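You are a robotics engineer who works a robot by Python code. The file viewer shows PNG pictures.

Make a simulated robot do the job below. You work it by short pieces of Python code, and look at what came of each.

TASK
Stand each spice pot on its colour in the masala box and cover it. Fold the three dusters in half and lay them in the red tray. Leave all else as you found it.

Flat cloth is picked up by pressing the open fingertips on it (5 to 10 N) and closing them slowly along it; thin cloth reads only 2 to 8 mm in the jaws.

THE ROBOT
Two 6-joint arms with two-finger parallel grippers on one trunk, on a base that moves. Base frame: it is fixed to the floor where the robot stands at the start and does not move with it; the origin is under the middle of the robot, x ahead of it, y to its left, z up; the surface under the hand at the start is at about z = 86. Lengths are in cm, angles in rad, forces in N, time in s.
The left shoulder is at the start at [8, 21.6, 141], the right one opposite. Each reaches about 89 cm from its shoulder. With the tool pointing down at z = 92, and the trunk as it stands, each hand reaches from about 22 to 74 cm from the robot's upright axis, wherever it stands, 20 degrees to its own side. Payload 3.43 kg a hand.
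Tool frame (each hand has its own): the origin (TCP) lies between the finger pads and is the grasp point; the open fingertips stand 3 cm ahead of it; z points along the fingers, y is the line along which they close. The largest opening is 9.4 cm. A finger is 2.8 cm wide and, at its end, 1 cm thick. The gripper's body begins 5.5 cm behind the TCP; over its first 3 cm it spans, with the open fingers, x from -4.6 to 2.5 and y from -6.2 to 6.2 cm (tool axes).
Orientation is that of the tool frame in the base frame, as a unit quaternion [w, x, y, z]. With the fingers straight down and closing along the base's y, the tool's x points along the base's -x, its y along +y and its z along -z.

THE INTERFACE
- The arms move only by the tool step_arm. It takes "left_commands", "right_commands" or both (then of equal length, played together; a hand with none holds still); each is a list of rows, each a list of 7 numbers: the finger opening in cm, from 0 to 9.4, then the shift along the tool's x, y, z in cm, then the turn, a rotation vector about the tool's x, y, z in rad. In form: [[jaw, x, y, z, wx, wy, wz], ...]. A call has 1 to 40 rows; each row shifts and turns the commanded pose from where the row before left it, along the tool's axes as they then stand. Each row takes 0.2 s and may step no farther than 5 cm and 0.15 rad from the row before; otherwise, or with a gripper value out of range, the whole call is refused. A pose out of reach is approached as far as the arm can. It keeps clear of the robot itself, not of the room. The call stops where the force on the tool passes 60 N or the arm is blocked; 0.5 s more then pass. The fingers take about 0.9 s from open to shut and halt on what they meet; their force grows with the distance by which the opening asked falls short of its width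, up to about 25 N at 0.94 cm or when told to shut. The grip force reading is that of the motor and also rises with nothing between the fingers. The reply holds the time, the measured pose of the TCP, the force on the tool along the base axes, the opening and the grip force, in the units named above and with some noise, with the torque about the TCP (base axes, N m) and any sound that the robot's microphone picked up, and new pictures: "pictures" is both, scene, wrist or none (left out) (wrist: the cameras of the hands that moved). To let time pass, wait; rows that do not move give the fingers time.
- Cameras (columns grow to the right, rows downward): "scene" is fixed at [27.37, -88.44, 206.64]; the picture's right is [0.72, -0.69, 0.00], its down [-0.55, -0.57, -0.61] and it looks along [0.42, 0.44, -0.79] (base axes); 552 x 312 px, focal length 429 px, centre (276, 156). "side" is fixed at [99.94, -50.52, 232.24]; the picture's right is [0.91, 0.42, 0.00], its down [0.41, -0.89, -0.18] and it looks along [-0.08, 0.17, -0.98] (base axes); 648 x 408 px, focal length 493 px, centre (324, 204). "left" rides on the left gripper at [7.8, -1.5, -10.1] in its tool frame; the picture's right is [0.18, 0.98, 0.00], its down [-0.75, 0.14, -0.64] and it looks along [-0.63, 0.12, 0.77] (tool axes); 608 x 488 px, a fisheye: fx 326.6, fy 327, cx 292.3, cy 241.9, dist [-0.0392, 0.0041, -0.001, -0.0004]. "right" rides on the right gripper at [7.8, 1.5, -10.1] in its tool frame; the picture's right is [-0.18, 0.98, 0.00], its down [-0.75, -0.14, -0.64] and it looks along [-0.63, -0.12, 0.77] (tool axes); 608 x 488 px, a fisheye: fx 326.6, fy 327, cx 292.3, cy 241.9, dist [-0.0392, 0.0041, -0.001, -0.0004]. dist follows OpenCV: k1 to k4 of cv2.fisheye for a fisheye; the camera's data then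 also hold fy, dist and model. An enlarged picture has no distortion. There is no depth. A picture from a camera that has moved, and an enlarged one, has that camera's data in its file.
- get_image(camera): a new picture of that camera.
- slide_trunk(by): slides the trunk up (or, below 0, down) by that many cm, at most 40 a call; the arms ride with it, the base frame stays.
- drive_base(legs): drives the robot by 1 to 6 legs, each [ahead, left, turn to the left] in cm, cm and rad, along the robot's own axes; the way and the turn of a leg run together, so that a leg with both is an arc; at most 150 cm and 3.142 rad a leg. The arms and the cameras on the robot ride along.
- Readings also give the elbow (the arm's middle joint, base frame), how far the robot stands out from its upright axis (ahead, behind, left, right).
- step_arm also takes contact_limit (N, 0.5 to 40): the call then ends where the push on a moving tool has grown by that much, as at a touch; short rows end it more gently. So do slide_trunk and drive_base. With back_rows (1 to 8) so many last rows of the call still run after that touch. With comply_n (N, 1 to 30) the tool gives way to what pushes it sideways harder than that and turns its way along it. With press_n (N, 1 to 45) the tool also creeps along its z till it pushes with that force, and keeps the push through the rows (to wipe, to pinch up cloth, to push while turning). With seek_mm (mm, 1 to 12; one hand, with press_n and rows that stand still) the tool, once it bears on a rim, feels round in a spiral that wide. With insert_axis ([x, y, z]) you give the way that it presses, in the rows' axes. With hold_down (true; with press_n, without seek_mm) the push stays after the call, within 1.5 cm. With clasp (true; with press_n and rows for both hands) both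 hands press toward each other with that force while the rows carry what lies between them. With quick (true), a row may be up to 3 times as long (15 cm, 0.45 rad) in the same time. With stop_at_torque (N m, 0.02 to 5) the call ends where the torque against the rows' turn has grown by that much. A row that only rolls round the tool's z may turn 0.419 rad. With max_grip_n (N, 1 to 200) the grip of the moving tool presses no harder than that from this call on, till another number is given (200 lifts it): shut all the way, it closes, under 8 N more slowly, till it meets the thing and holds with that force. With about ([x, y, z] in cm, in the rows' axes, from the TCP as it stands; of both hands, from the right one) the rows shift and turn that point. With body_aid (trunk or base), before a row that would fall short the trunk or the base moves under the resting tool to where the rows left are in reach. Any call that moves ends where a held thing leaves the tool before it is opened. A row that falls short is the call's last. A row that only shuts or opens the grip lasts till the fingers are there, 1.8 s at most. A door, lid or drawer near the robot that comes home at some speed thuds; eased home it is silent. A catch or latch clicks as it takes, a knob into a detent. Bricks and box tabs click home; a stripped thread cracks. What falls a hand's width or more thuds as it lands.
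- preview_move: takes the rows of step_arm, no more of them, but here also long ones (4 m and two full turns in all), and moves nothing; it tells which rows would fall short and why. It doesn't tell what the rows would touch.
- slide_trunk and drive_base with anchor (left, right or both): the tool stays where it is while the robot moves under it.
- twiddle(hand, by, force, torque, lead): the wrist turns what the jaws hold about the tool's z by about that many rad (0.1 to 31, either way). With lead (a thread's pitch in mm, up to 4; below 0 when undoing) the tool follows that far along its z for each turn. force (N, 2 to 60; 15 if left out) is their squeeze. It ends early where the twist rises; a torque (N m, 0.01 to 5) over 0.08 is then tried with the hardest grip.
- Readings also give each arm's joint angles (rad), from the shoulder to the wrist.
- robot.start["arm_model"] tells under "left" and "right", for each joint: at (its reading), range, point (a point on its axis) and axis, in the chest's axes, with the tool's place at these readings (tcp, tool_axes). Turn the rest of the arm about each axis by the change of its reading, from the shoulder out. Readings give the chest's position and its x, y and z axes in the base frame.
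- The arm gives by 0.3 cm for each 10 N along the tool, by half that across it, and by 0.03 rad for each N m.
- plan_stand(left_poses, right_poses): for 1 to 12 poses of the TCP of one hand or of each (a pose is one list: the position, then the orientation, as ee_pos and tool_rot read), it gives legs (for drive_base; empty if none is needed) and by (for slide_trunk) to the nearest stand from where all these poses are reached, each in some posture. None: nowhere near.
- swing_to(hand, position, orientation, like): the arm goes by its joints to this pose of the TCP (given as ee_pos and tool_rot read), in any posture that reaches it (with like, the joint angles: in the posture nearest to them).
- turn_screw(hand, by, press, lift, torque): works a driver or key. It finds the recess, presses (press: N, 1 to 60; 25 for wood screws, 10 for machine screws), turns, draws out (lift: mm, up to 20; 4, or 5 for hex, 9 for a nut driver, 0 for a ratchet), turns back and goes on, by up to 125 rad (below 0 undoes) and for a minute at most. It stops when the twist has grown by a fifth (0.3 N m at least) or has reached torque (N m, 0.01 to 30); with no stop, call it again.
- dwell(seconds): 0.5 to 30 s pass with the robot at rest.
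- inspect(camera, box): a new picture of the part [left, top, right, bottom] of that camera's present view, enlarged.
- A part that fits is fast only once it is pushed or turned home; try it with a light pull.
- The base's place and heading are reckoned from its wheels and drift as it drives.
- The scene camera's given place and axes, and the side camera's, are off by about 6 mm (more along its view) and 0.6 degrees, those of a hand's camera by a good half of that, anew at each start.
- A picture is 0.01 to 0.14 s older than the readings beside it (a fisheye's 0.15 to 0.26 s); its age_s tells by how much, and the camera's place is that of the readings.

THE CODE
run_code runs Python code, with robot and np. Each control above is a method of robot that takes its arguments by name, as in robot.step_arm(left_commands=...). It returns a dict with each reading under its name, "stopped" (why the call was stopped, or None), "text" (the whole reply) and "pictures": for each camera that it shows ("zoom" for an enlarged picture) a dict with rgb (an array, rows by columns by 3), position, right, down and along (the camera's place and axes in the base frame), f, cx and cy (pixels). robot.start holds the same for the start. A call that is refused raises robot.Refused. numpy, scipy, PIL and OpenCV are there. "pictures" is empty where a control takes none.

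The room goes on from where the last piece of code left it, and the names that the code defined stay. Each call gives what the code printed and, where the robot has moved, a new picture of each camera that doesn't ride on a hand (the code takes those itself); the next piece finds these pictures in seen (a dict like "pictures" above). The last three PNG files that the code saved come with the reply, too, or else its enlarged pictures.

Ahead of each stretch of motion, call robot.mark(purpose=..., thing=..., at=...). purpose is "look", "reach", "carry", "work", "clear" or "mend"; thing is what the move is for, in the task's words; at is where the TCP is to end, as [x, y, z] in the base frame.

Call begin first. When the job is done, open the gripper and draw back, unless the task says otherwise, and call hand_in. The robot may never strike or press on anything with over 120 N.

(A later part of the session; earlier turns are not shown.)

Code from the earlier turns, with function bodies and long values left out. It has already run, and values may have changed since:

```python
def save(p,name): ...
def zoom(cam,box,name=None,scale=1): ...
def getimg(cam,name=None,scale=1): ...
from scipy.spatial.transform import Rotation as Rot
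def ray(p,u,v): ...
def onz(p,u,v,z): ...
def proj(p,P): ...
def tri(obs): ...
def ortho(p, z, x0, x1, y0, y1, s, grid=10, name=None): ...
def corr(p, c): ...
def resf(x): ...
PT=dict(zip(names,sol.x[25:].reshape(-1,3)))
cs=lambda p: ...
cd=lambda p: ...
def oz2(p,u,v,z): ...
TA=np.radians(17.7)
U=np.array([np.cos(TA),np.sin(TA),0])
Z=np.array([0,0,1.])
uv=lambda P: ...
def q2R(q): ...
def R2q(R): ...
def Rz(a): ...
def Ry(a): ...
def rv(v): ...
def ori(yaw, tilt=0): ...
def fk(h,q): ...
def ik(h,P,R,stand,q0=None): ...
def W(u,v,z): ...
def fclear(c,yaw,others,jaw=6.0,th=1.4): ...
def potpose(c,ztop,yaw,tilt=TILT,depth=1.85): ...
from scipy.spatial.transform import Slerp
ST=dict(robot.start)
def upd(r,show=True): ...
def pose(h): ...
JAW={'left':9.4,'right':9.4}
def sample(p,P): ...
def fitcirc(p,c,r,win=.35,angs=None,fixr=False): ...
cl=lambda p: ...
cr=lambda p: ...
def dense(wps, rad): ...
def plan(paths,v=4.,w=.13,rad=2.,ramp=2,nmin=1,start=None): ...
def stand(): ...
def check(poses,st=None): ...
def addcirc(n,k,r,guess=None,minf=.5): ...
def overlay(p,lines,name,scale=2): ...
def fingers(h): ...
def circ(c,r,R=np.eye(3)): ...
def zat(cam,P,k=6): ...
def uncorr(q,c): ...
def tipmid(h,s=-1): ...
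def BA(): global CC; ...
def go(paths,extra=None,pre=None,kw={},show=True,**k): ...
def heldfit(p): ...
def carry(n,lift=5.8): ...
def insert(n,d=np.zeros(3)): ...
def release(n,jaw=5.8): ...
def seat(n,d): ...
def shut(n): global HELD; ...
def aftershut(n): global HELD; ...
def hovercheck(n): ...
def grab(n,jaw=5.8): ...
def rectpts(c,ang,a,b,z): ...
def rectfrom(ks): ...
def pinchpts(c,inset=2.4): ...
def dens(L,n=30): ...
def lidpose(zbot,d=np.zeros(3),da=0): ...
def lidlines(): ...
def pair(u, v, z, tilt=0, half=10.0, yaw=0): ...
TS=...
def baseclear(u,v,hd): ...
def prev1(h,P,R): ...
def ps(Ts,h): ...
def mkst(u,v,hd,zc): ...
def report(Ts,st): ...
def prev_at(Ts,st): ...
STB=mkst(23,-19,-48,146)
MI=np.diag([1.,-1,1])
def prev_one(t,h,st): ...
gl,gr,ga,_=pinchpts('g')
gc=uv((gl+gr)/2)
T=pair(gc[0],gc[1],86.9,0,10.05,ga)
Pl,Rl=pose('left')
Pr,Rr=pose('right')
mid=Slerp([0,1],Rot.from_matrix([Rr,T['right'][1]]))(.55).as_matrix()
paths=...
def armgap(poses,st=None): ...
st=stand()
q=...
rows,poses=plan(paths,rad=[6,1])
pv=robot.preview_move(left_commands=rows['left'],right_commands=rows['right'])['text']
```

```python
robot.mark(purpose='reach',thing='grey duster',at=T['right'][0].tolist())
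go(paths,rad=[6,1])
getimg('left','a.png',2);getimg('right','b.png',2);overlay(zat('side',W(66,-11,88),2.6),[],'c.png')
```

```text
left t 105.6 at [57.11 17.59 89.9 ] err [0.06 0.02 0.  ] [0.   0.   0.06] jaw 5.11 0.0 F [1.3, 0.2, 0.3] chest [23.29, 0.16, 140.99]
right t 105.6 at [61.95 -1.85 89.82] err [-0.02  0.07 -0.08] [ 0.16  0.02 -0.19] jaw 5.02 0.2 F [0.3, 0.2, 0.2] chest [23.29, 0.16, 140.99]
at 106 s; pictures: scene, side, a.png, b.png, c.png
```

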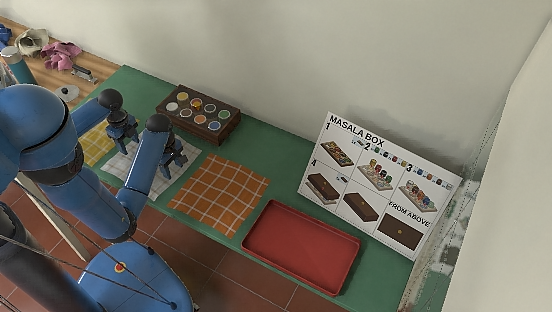

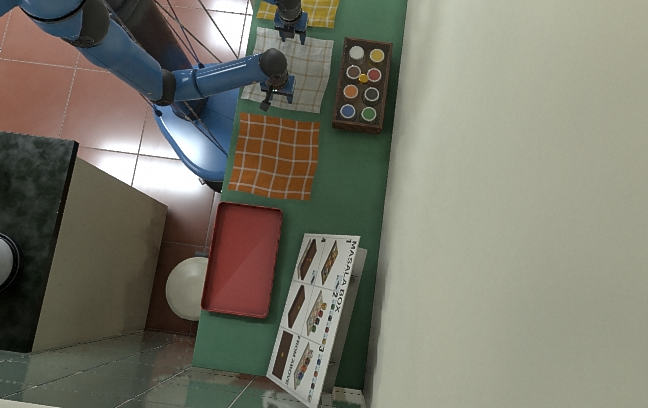

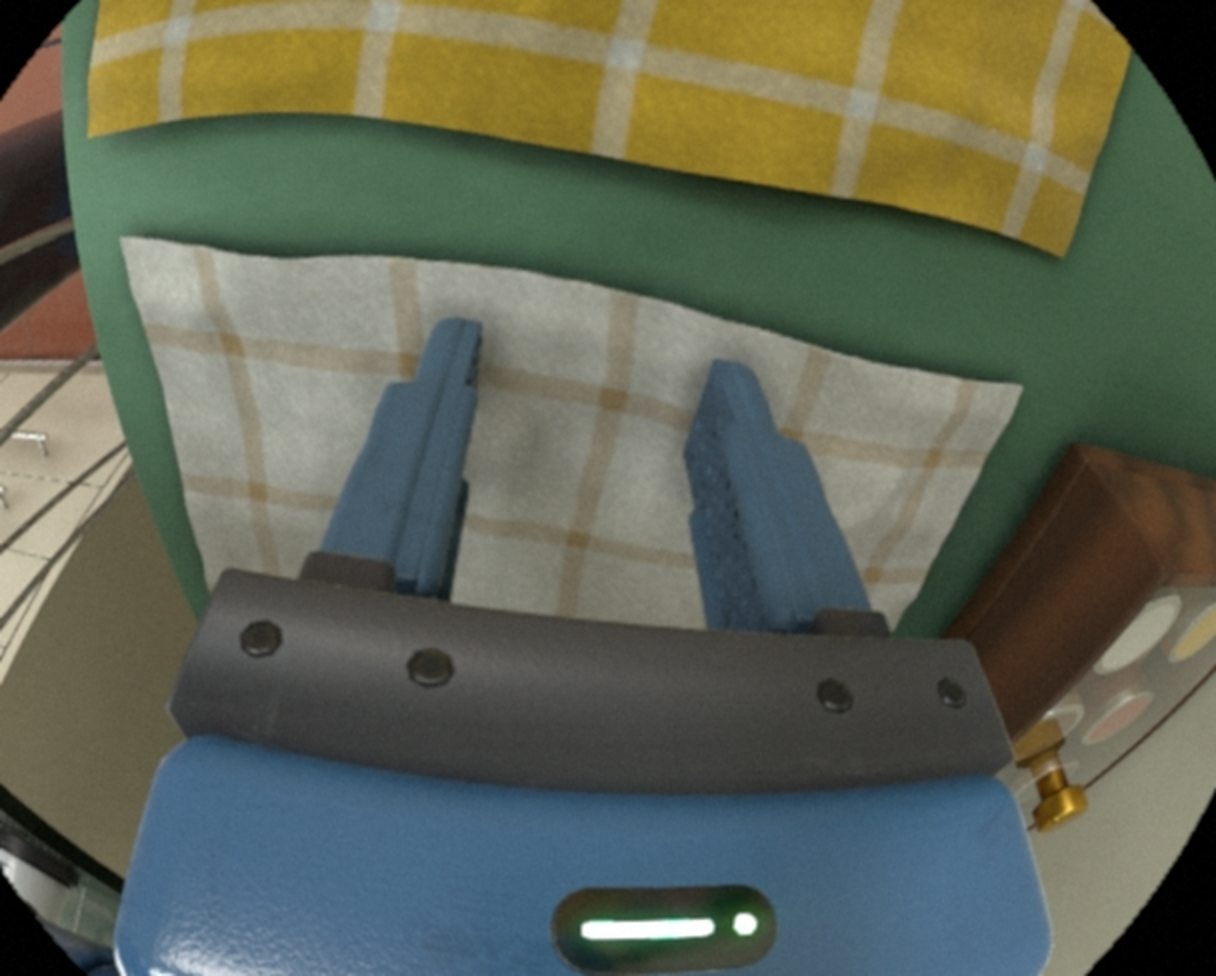

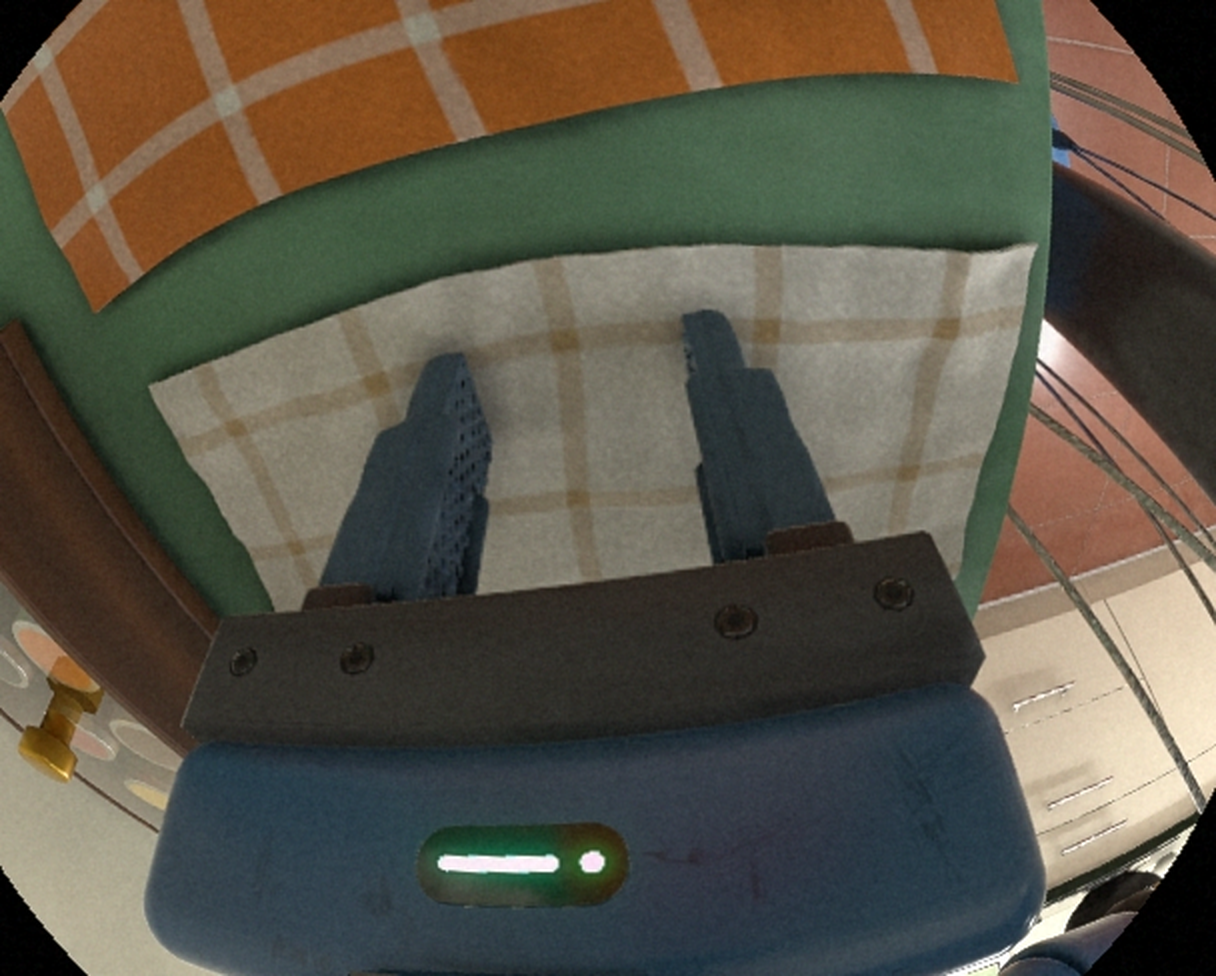

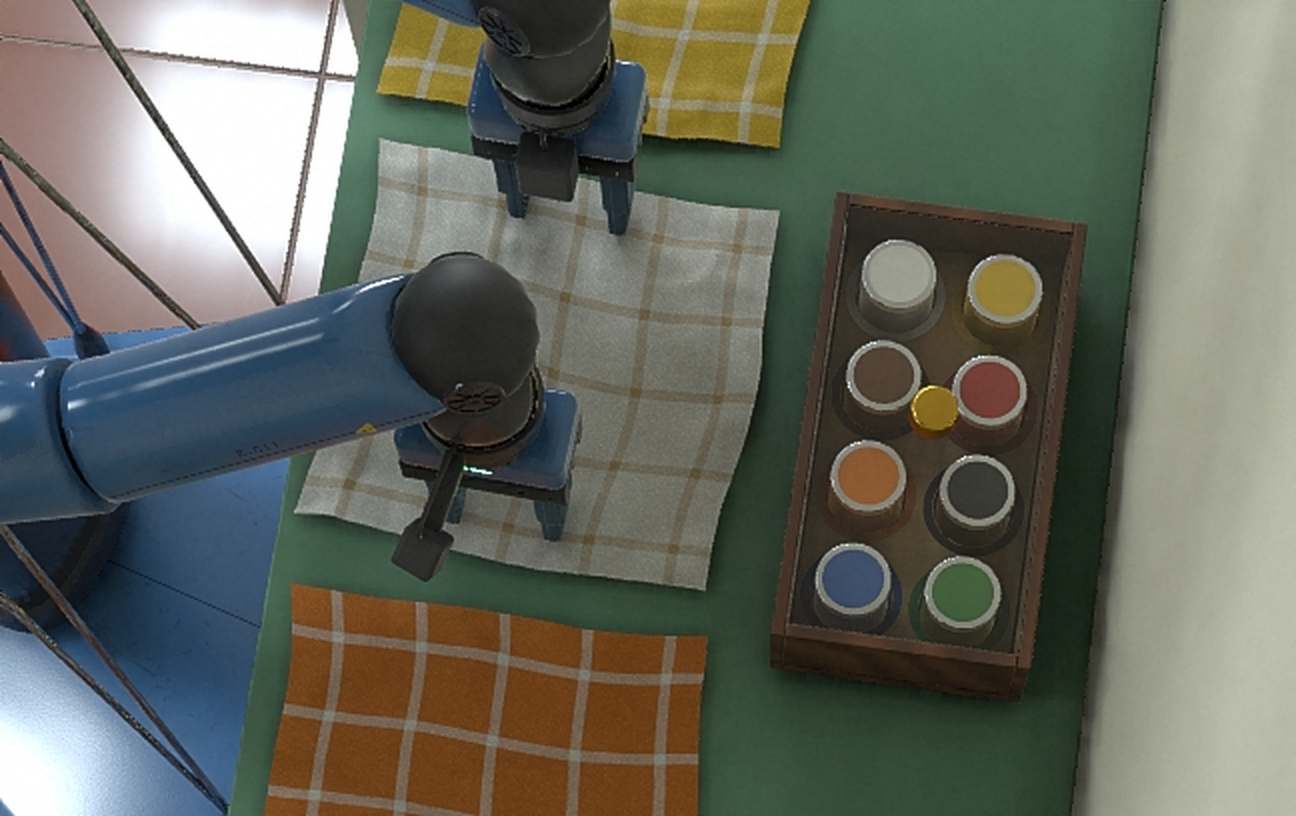

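```python
def pinch(name,dz=.55,n=7):
    robot.mark(purpose='work',thing=name+' duster',at=(pose('right')[0]-dz*Z).tolist())
    rows=[[5,0,0,dz*.6,0,0,0],[5,0,0,dz*.4,0,0,0]]+[[5,0,0,0,0,0,0]]*3+[[j,0,0,0,0,0,0] for j in(4.3,3.6,2.9,2.2,1.5,.8,0,0)]
    r=upd(robot.step_arm(left_commands=rows,right_commands=rows,press_n=n,max_grip_n=200));JAW.update(left=0,right=0)
    return r
pinch('grey')
getimg('left','a.png',2);getimg('right','b.png',2);overlay(zat('side',W(60,-11,88),3),[],'c.png')
```

```text
time_s: 116.0 | left_ee_pos: [57.01, 17.49, 89.16] | left_wrist_force: [-1.5, -2.5, 4.5] | left_mean force: [-0.78, -0.92, 6.96] | left_torque: [-0.02, -0.06, 0.03] | left_grip_width: 0.29 | left_gripper_force: 6.5 | left_joint angles: [-0.164, -0.251, 0.0, 2.084, 0.0, -1.833, -1.161] | right_ee_pos: [61.96, -1.85, 89.16] | right_wrist_force: [0.3, 1.5, 9.4] | right_mean force: [0.28, 0.53, 7.09] | right_torque: [-0.03, -0.18, -0.03] | right_grip_width: 0.23 | right_gripper_force: 24.8 | right_joint angles: [-0.562, 0.028, 0.0, 1.808, 0.005, -1.829, -1.251] | left joints allow a turn about the tool's z of: [1.745, -4.014] | right joints allow a turn about the tool's z of: [4.189, -1.745] | trunk travel left (down, up): [-74.2, 9.8] | robot x, y, heading: [22.92, -0.17, 0.004] | chest position: [23.11, 0.1, 141.0]
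at 116 s; pictures: scene, side, a.png, b.png, c.png
```

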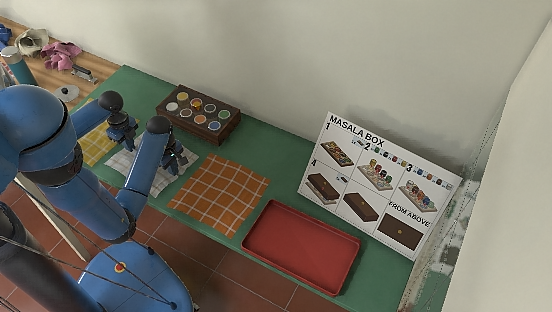

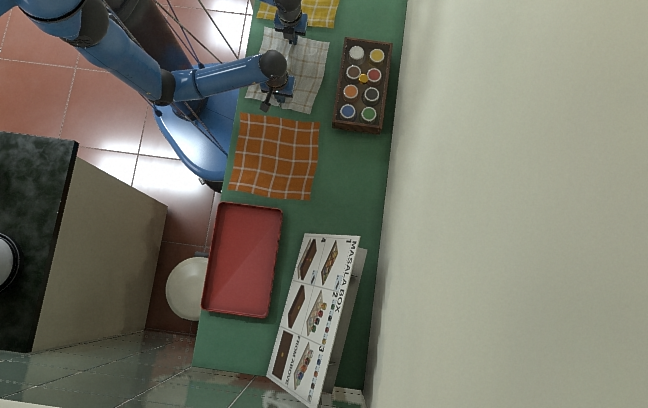

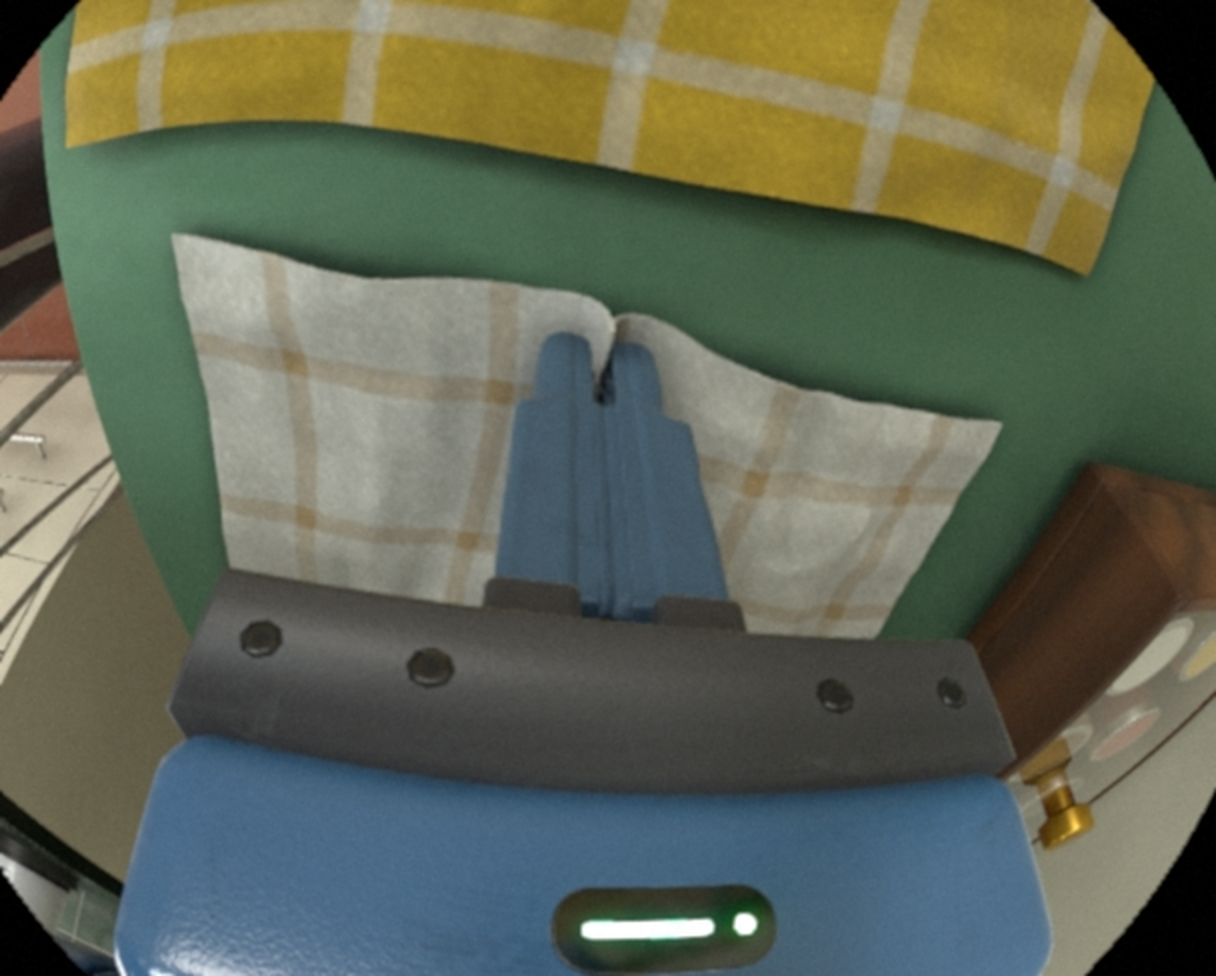

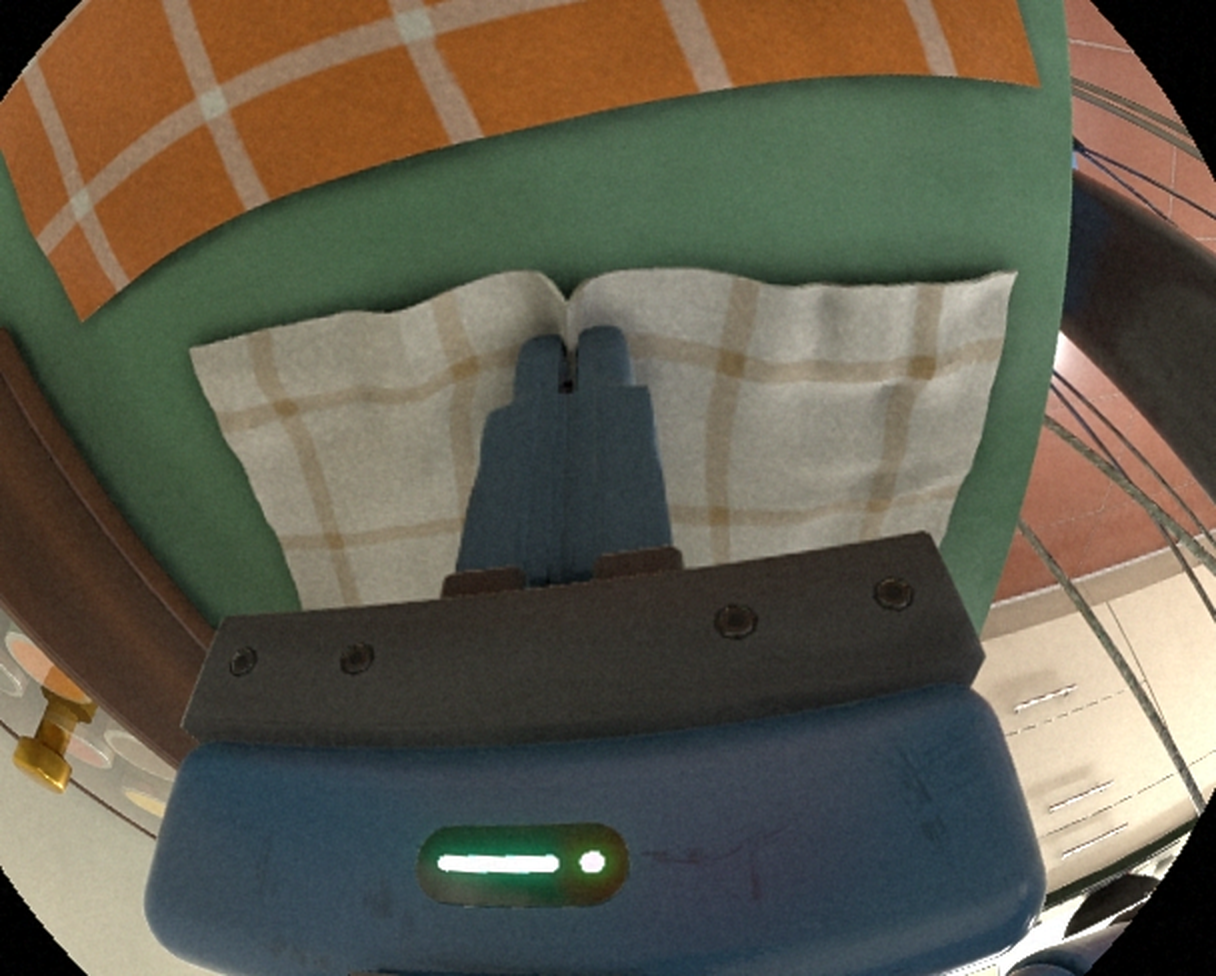

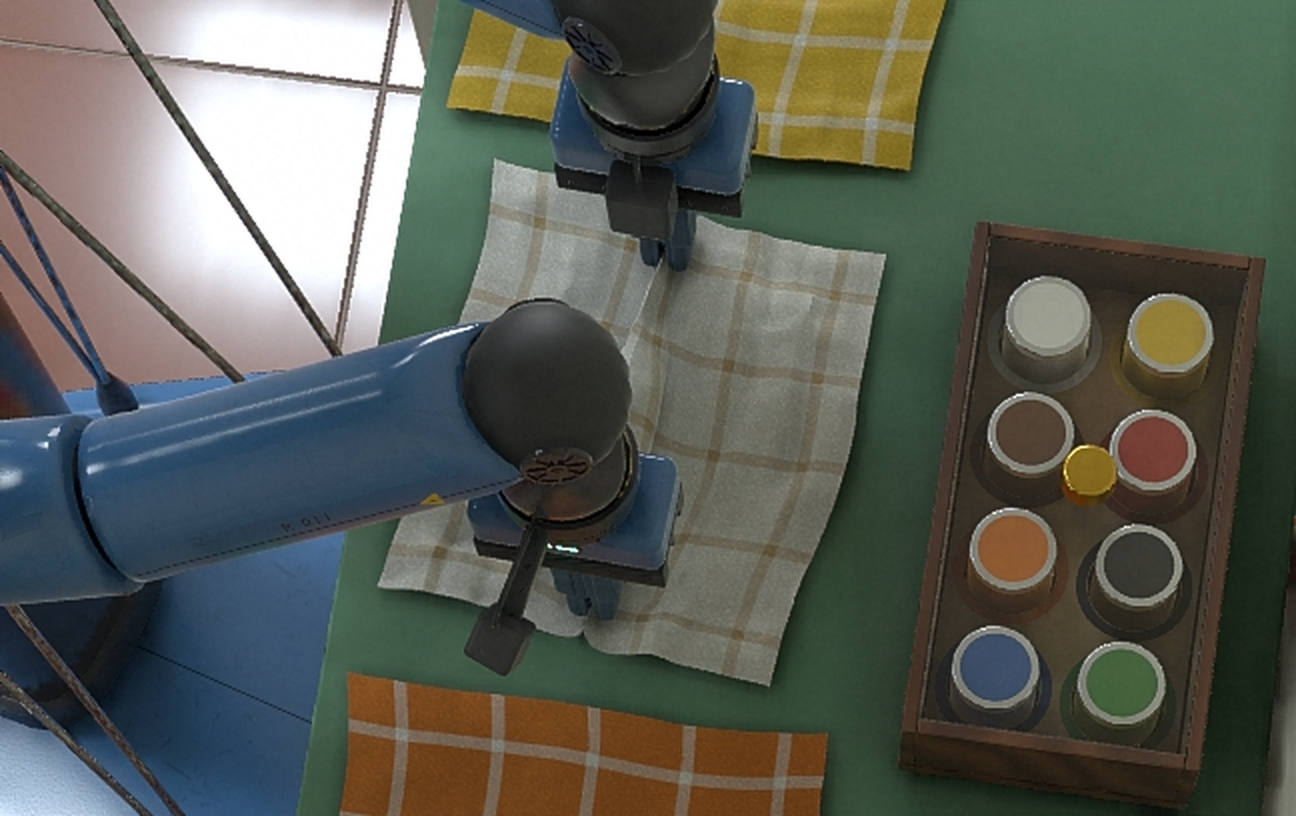

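```python
r=upd(robot.step_arm(left_commands=[[0,0,0,0,0,0,0]],max_grip_n=200),False);print(ST['time_s'],ST['left_grip_width'],ST['left_gripper_force'],ST['right_grip_width'],ST['right_gripper_force'])
TL=pair(60,-12,100.8,26,10.0,0)
robot.mark(purpose='work',thing='grey duster',at=TL['right'][0].tolist())
r=upd(robot.slide_trunk(by=5))
getimg('left','a.png',2);getimg('right','b.png',2);overlay(zat('scene',W(60,-11,90),3.5),[],'c.png')
```

```text
116.3 0.29 7.1 0.23 24.7
time_s: 117.5 | left_ee_pos: [57.12, 17.55, 93.91] | left_wrist_force: [0.0, 0.8, -2.1] | left_torque: [-0.24, 0.11, -0.04] | left_grip_width: 0.27 | left_gripper_force: 6.7 | left_joint angles: [-0.162, -0.251, 0.0, 2.08, -0.002, -1.827, -1.162] | right_ee_pos: [61.93, -1.91, 93.77] | right_wrist_force: [1.0, -0.1, -2.4] | right_torque: [0.27, 0.06, -0.05] | right_grip_width: 0.23 | right_gripper_force: 25.8 | right_joint angles: [-0.56, 0.024, 0.0, 1.803, 0.007, -1.826, -1.25] | trunk travel left (down, up): [-79.2, 4.8] | robot x, y, heading: [22.92, -0.17, 0.004] | chest position: [23.32, 0.14, 145.96]
at 118 s; pictures: scene, side, a.png, b.png, c.png
```

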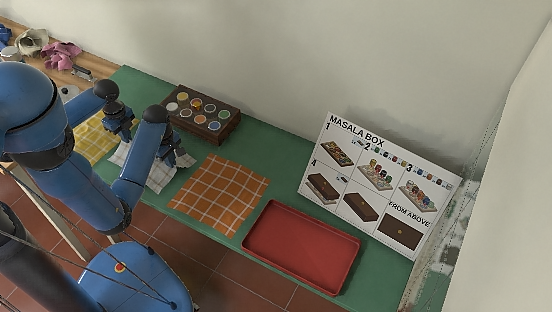

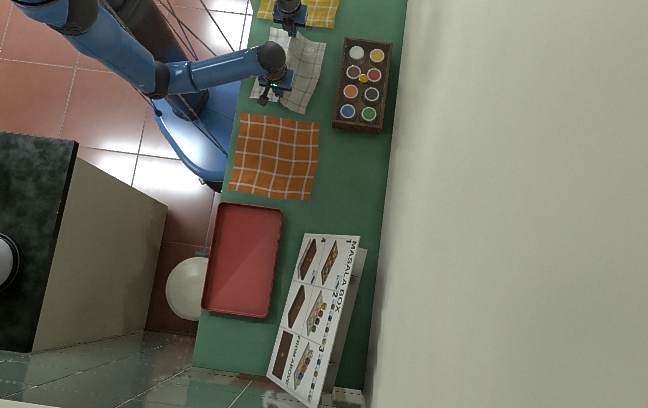

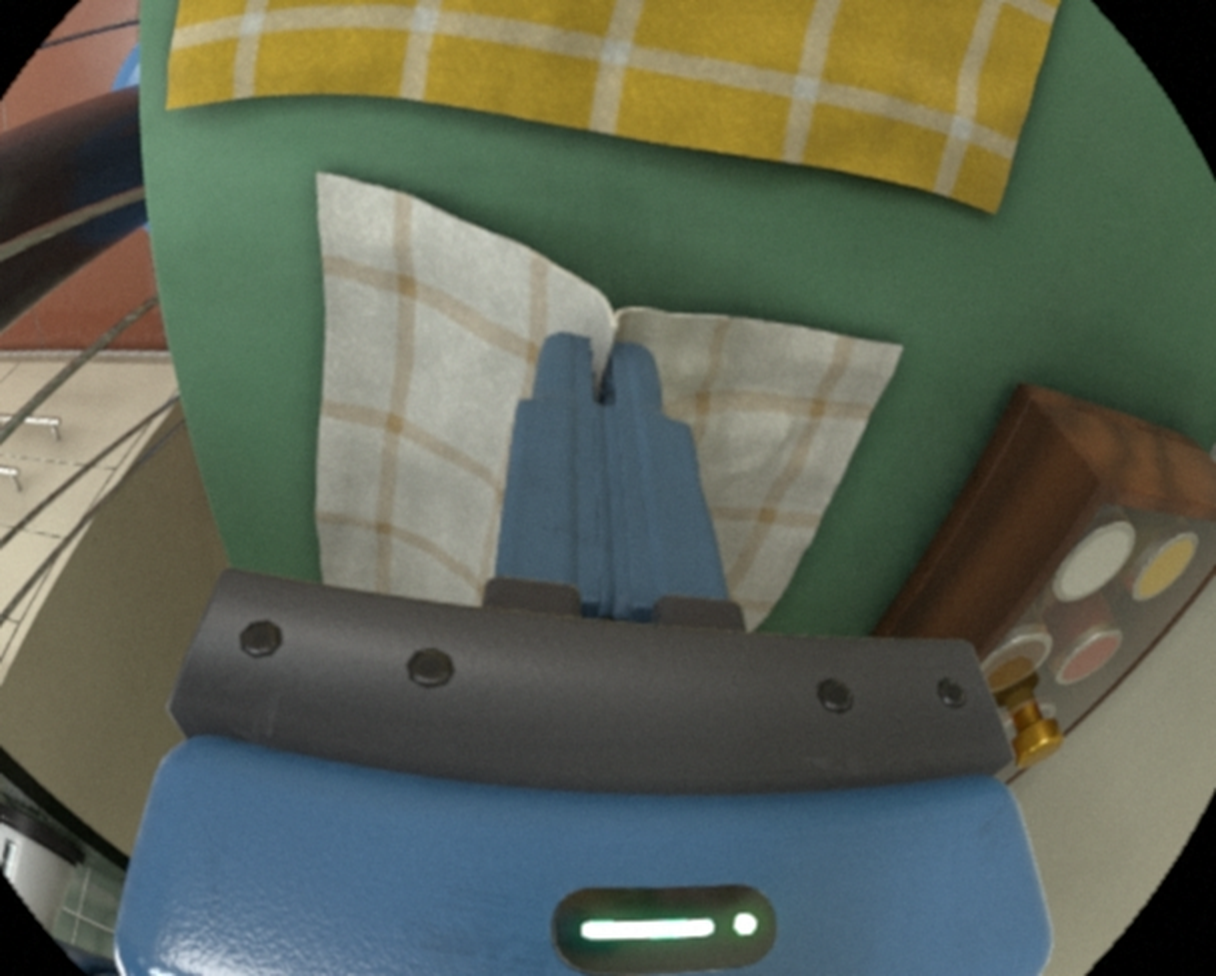

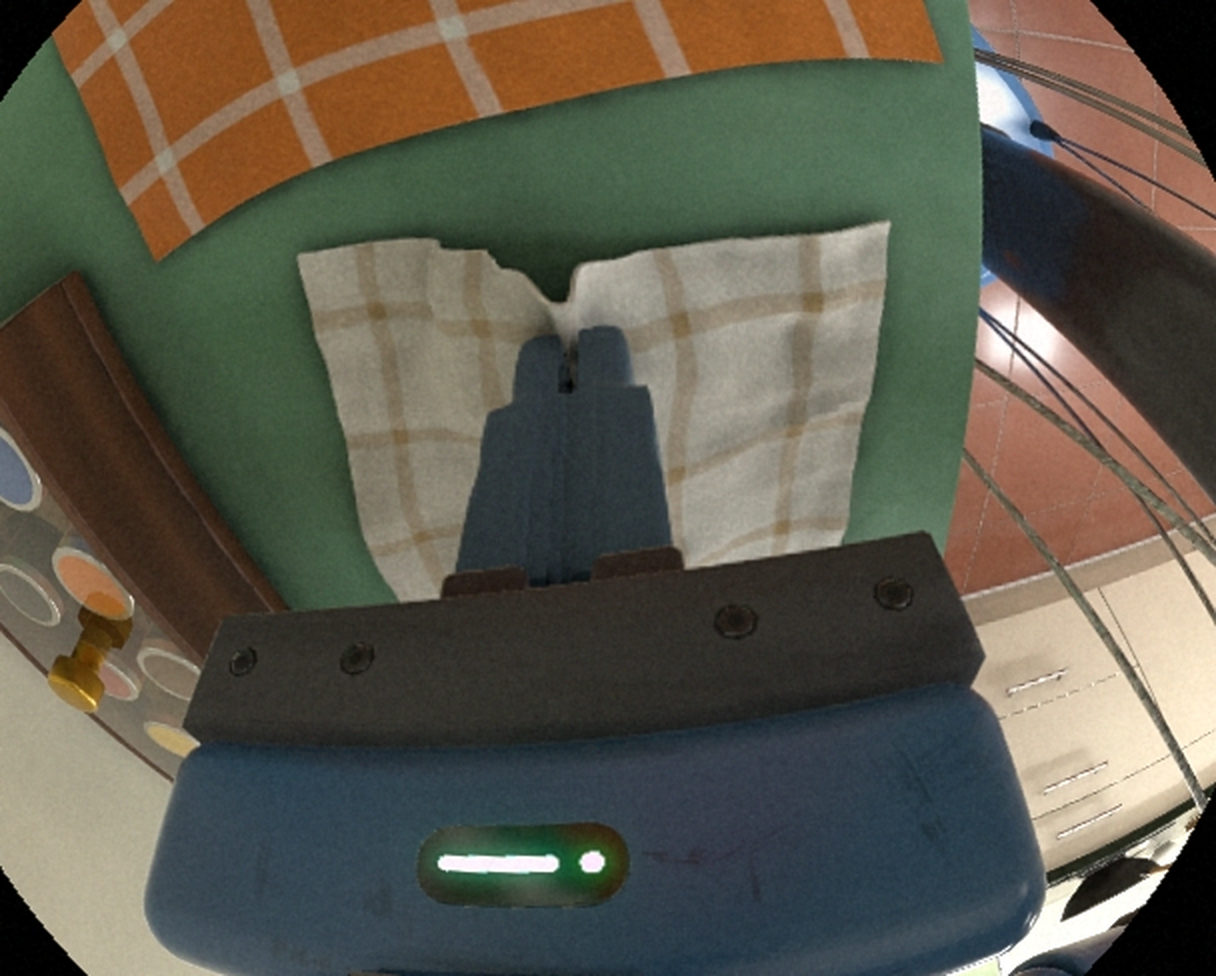

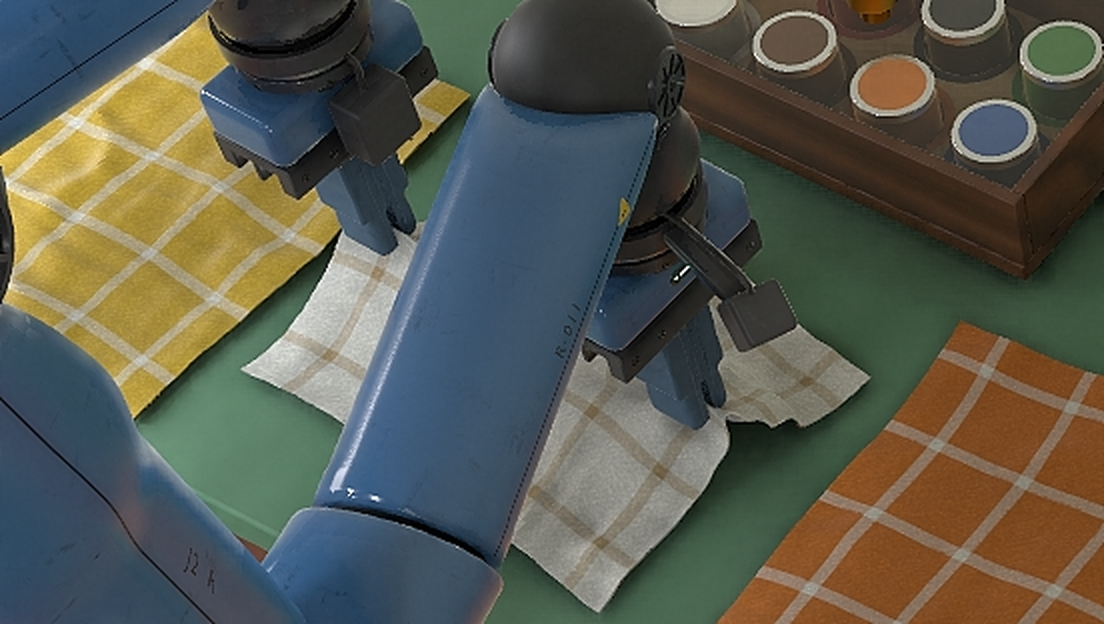

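```python
def pairpath(wps,half=10.03):
    out={'left':[],'right':[]}
    for u,v,z,tilt,yaw,jaw in wps:
        t=pair(u,v,z,tilt,half,yaw)
        for h in out: out[h].append(t[h]+(jaw,))
    return out
def tips(): return {h:pose(h)[0]+3*pose(h)[1][:,2] for h in('left','right')}
def pairnow():
    t=tips();c=(t['left']+t['right'])/2;d=t['left']-t['right']
    return np.r_[uv(c),c[2],np.degrees(np.arccos(-pose('left')[1][2,2])),np.degrees(np.arctan2(-d[0],d[1])-TA),np.linalg.norm(d)/2]
def pgo(paths,ask=True,**k):
    rows,poses=plan(paths,**{a:b for a,b in k.items() if a not in('pre','extra','kw')});check(poses);print('gap',armgap(poses).min())
    if ask:
        pv=robot.preview_move(left_commands=rows['left'],right_commands=rows['right'])['text'];print(pv);assert pv.startswith('every')
    return go(paths,**k)
print(pairnow())
pgo(pairpath([(60,-11.5,101.5,24,0,0)]),v=1.8,w=.08)
print(pairnow())
getimg('left','a.png',2);getimg('right','b.png',2);overlay(zat('side',W(60,-11,94),3.5),[],'c.png')
```

```text
[ 59.08 -10.64  90.84   0.    -3.83  10.01]
left 8 rows; err 0.01 margin 0.099 (after first 0.099) elbow 2.08..2.47 elbow z 110 [-0.43 -0.4   0.    2.47 -0.28 -1.74 -0.93]
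right 8 rows; err 0.01 margin 0.181 (after first 0.184) elbow 1.80..2.24 elbow z 110 [-0.61 -0.12  0.    2.24 -0.12 -1.72 -1.31]
gap 20.0
every row is in reach
left t 119.6 at [ 56.4   16.48 104.26] err [-0.04  0.01  0.02] [-0.05 -0.12 -0.17] jaw 0.27 6.5 F [1.4, 1.1, 0.4] chest [23.25, 0.14, 145.96]
right t 119.6 at [ 62.48  -2.57 104.27] err [-0.06  0.07  0.03] [-0.04 -0.3  -0.08] jaw 0.23 25.0 F [-0.2, 1.0, -1.4] chest [23.25, 0.14, 145.96]
[ 59.97 -11.45 101.53  24.1    0.02  10.  ]
at 121 s; pictures: scene, side, a.png, b.png, c.png
```

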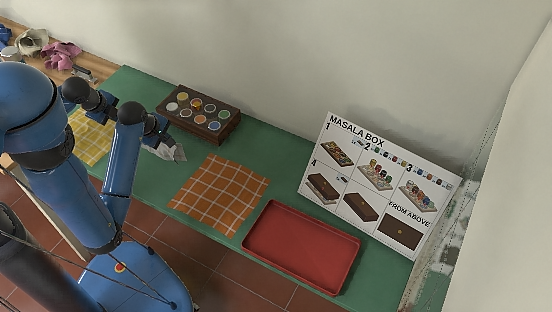

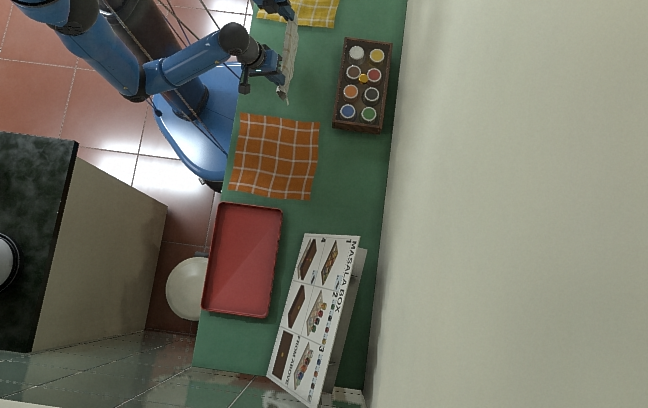

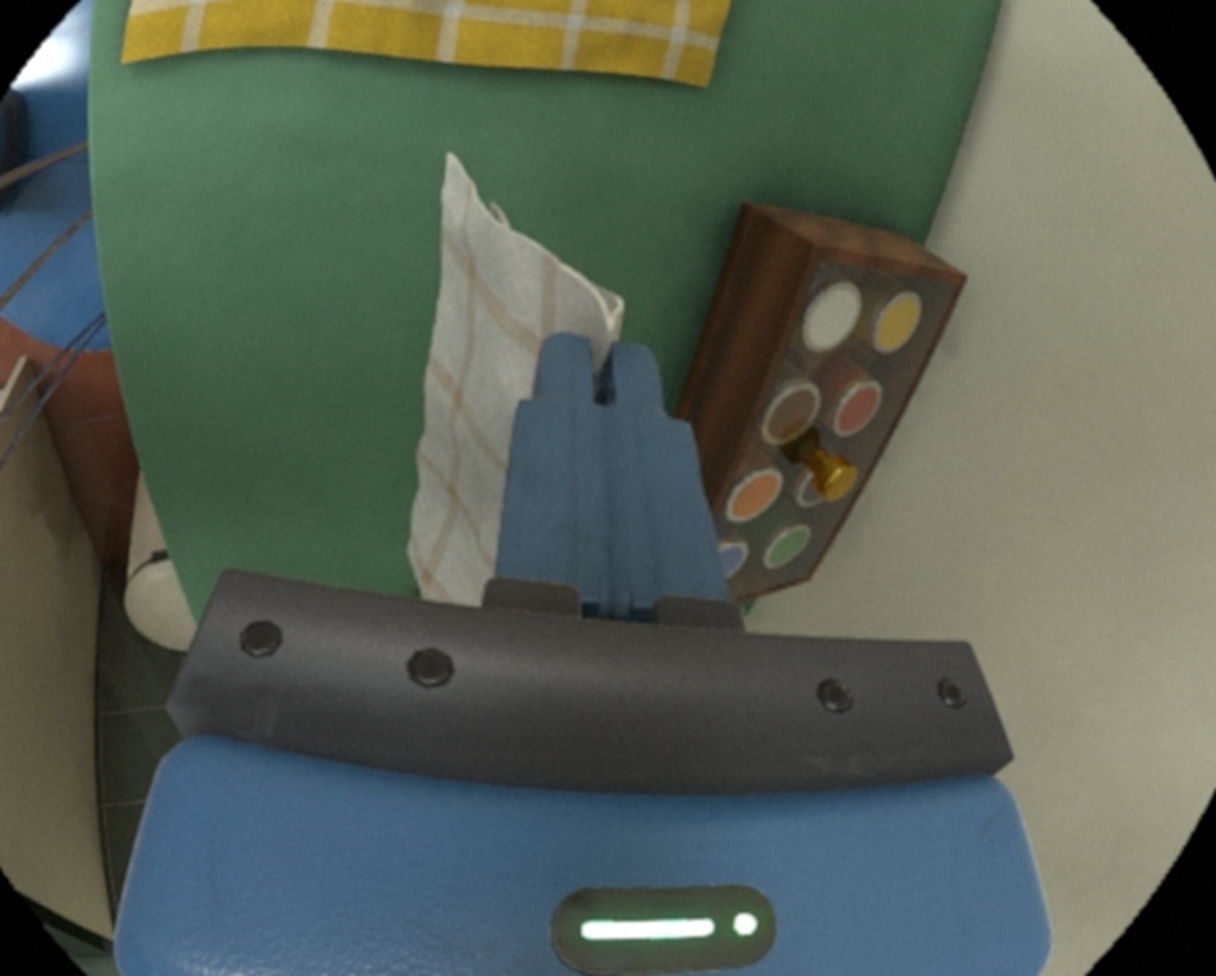

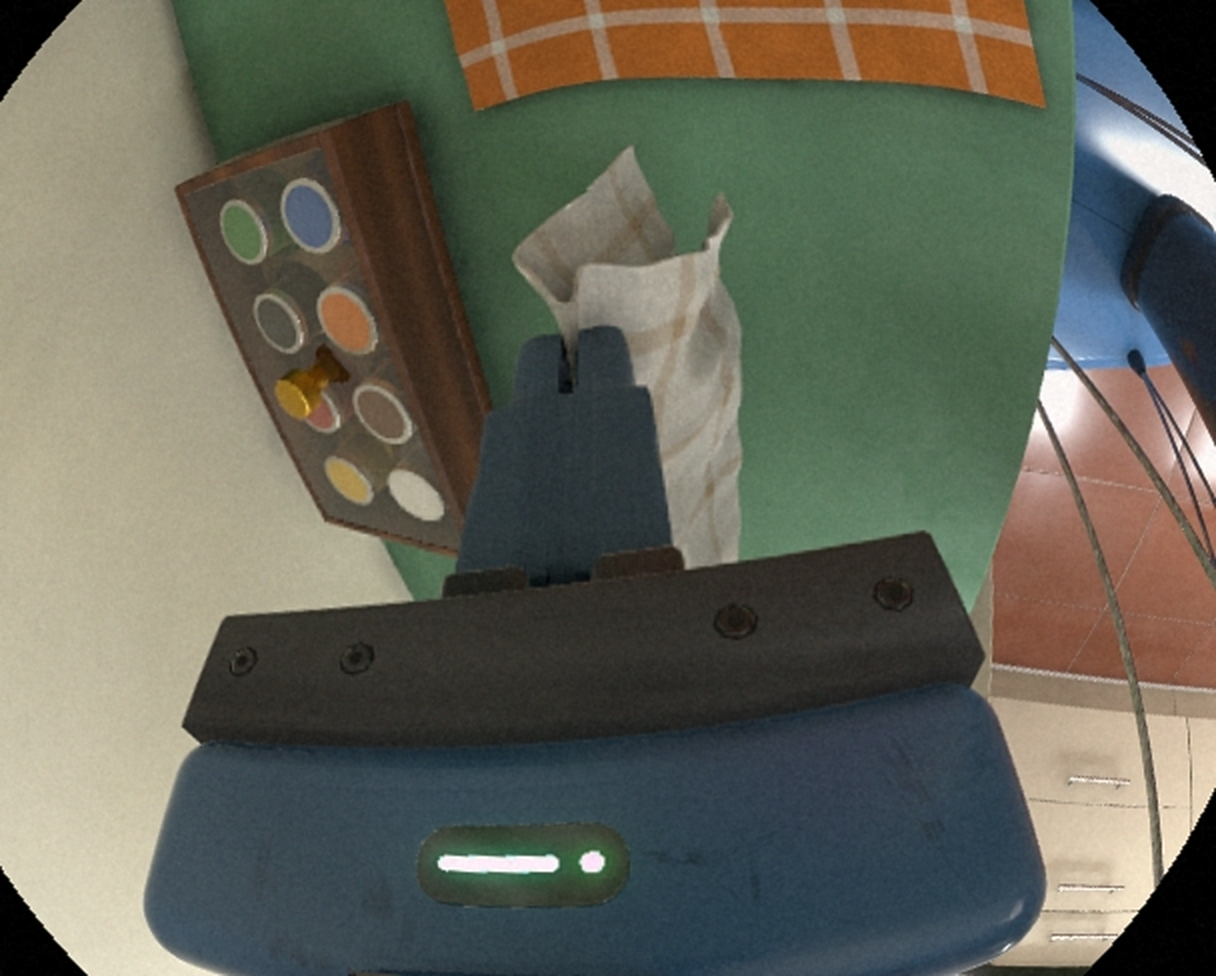

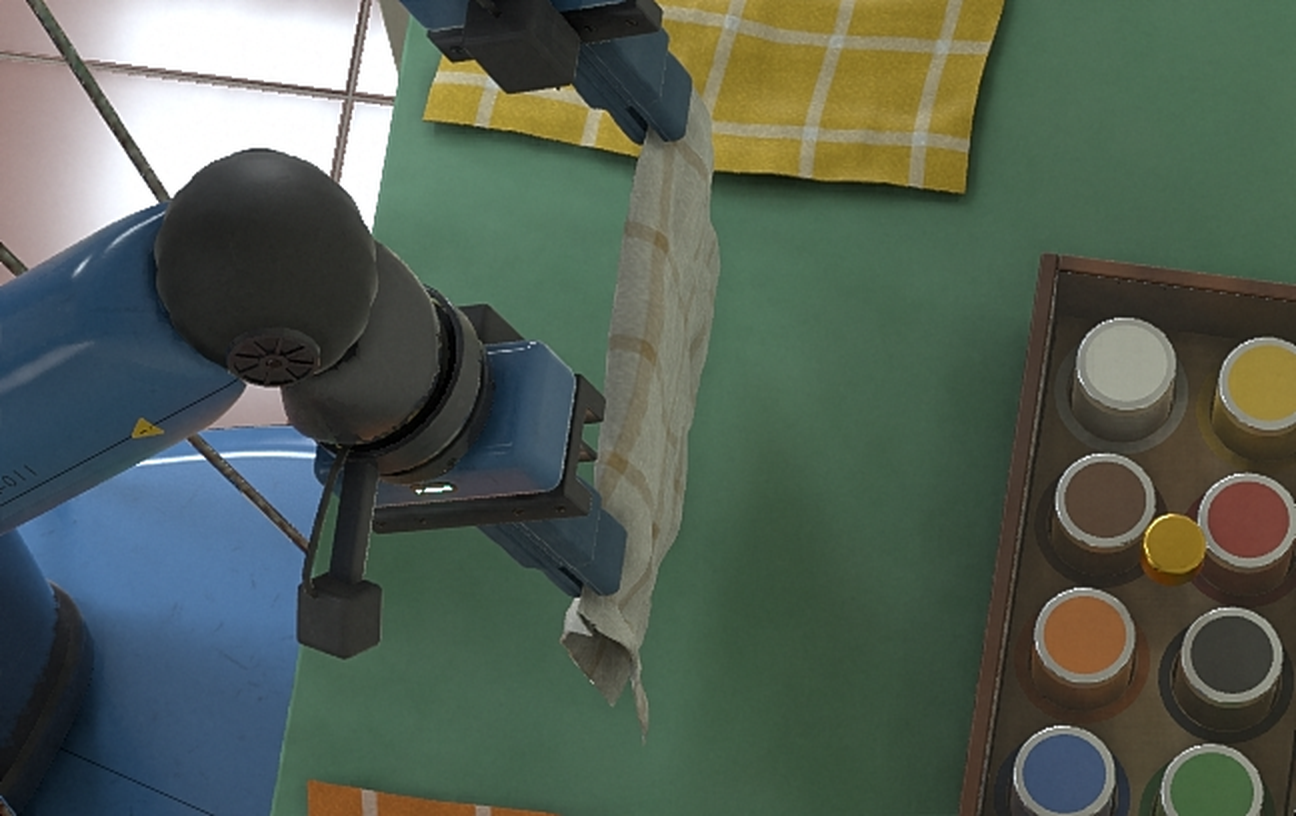

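```python
def legto(st):
    s=stand();th=st[2]-s[2];d=(Rz(-s[2])@np.array([st[0]-s[0],st[1]-s[1],0]))[:2]
    Vm=np.array([[np.sin(th),-(1-np.cos(th))],[1-np.cos(th),np.sin(th)]])/th; a=np.linalg.solve(Vm,d)
    cl_=[]
    for f in np.linspace(.1,1,10):
        t=th*f;p=Rz(s[2])[:2,:2]@(np.array([[np.sin(t),-(1-np.cos(t))],[1-np.cos(t),np.sin(t)]])/th@a)+s[:2]
        cl_.append(baseclear(*uv(p),np.degrees(s[2]+t-TA))[0])
    print('leg',a,th,'cabinet',np.round(cl_,1));return [float(a[0]),float(a[1]),float(th)]
STB=mkst(23.5,-19,-48,146)
leg=legto(STB)
robot.mark(purpose='carry',thing='grey duster',at=pair(50,-71.5,88,40)['right'][0].tolist())
r=upd(robot.drive_base(legs=[leg]))
s=stand();print(uv(np.array(s)),np.degrees(s[2]-TA),pairnow(),ST['stands out'])
L6=getimg('left');R7=getimg('right')
z1=zat('scene',tips()['right'],4);z2=zat('side',(tips()['right']+tips()['left'])/2,3.5)
overlay(z1,fingers('left')+fingers('right'),'a.png');overlay(z2,fingers('left')+fingers('right'),'b.png')
overlay(cr(R7),[dens([PT['o'+k] for k in('NL','FL','FR','NR','NL')]),dens([PT['t'+k] for k in('NL','FL','FR','NR','NL')])],'c.png')
```

```text
leg [ 7.72 -9.55] -0.5313347581459681 cabinet [18.  17.  15.9 14.7 13.5 12.2 10.9  9.6  8.4  7.1]
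time_s: 123.7 | left_ee_pos: [65.01, -12.97, 104.22] | left_wrist_force: [0.7, 1.7, 1.2] | left_torque: [-0.4, 0.23, 0.1] | left_grip_width: 0.27 | left_gripper_force: 6.8 | left_joint angles: [-0.424, -0.405, 0.0, 2.468, -0.278, -1.735, -0.934] | right_ee_pos: [60.76, -32.51, 104.22] | right_wrist_force: [-0.7, 0.8, -0.9] | right_torque: [0.0, -0.18, -0.08] | right_grip_width: 0.23 | right_gripper_force: 25.1 | right_joint angles: [-0.611, -0.122, 0.0, 2.241, -0.126, -1.712, -1.309] | trunk travel left (down, up): [-79.1, 4.9] | robot x, y, heading: [28.06, -10.23, -0.523] | chest position: [28.14, -10.58, 145.96]
[ 23.59 -18.63] -47.57493562079393 [ 54.06 -41.4  101.48  24.14 -29.97  10.  ] [42.0, 40.0, 36.0, 36.0]
at 124 s; pictures: scene, side, a.png, b.png, c.png
```

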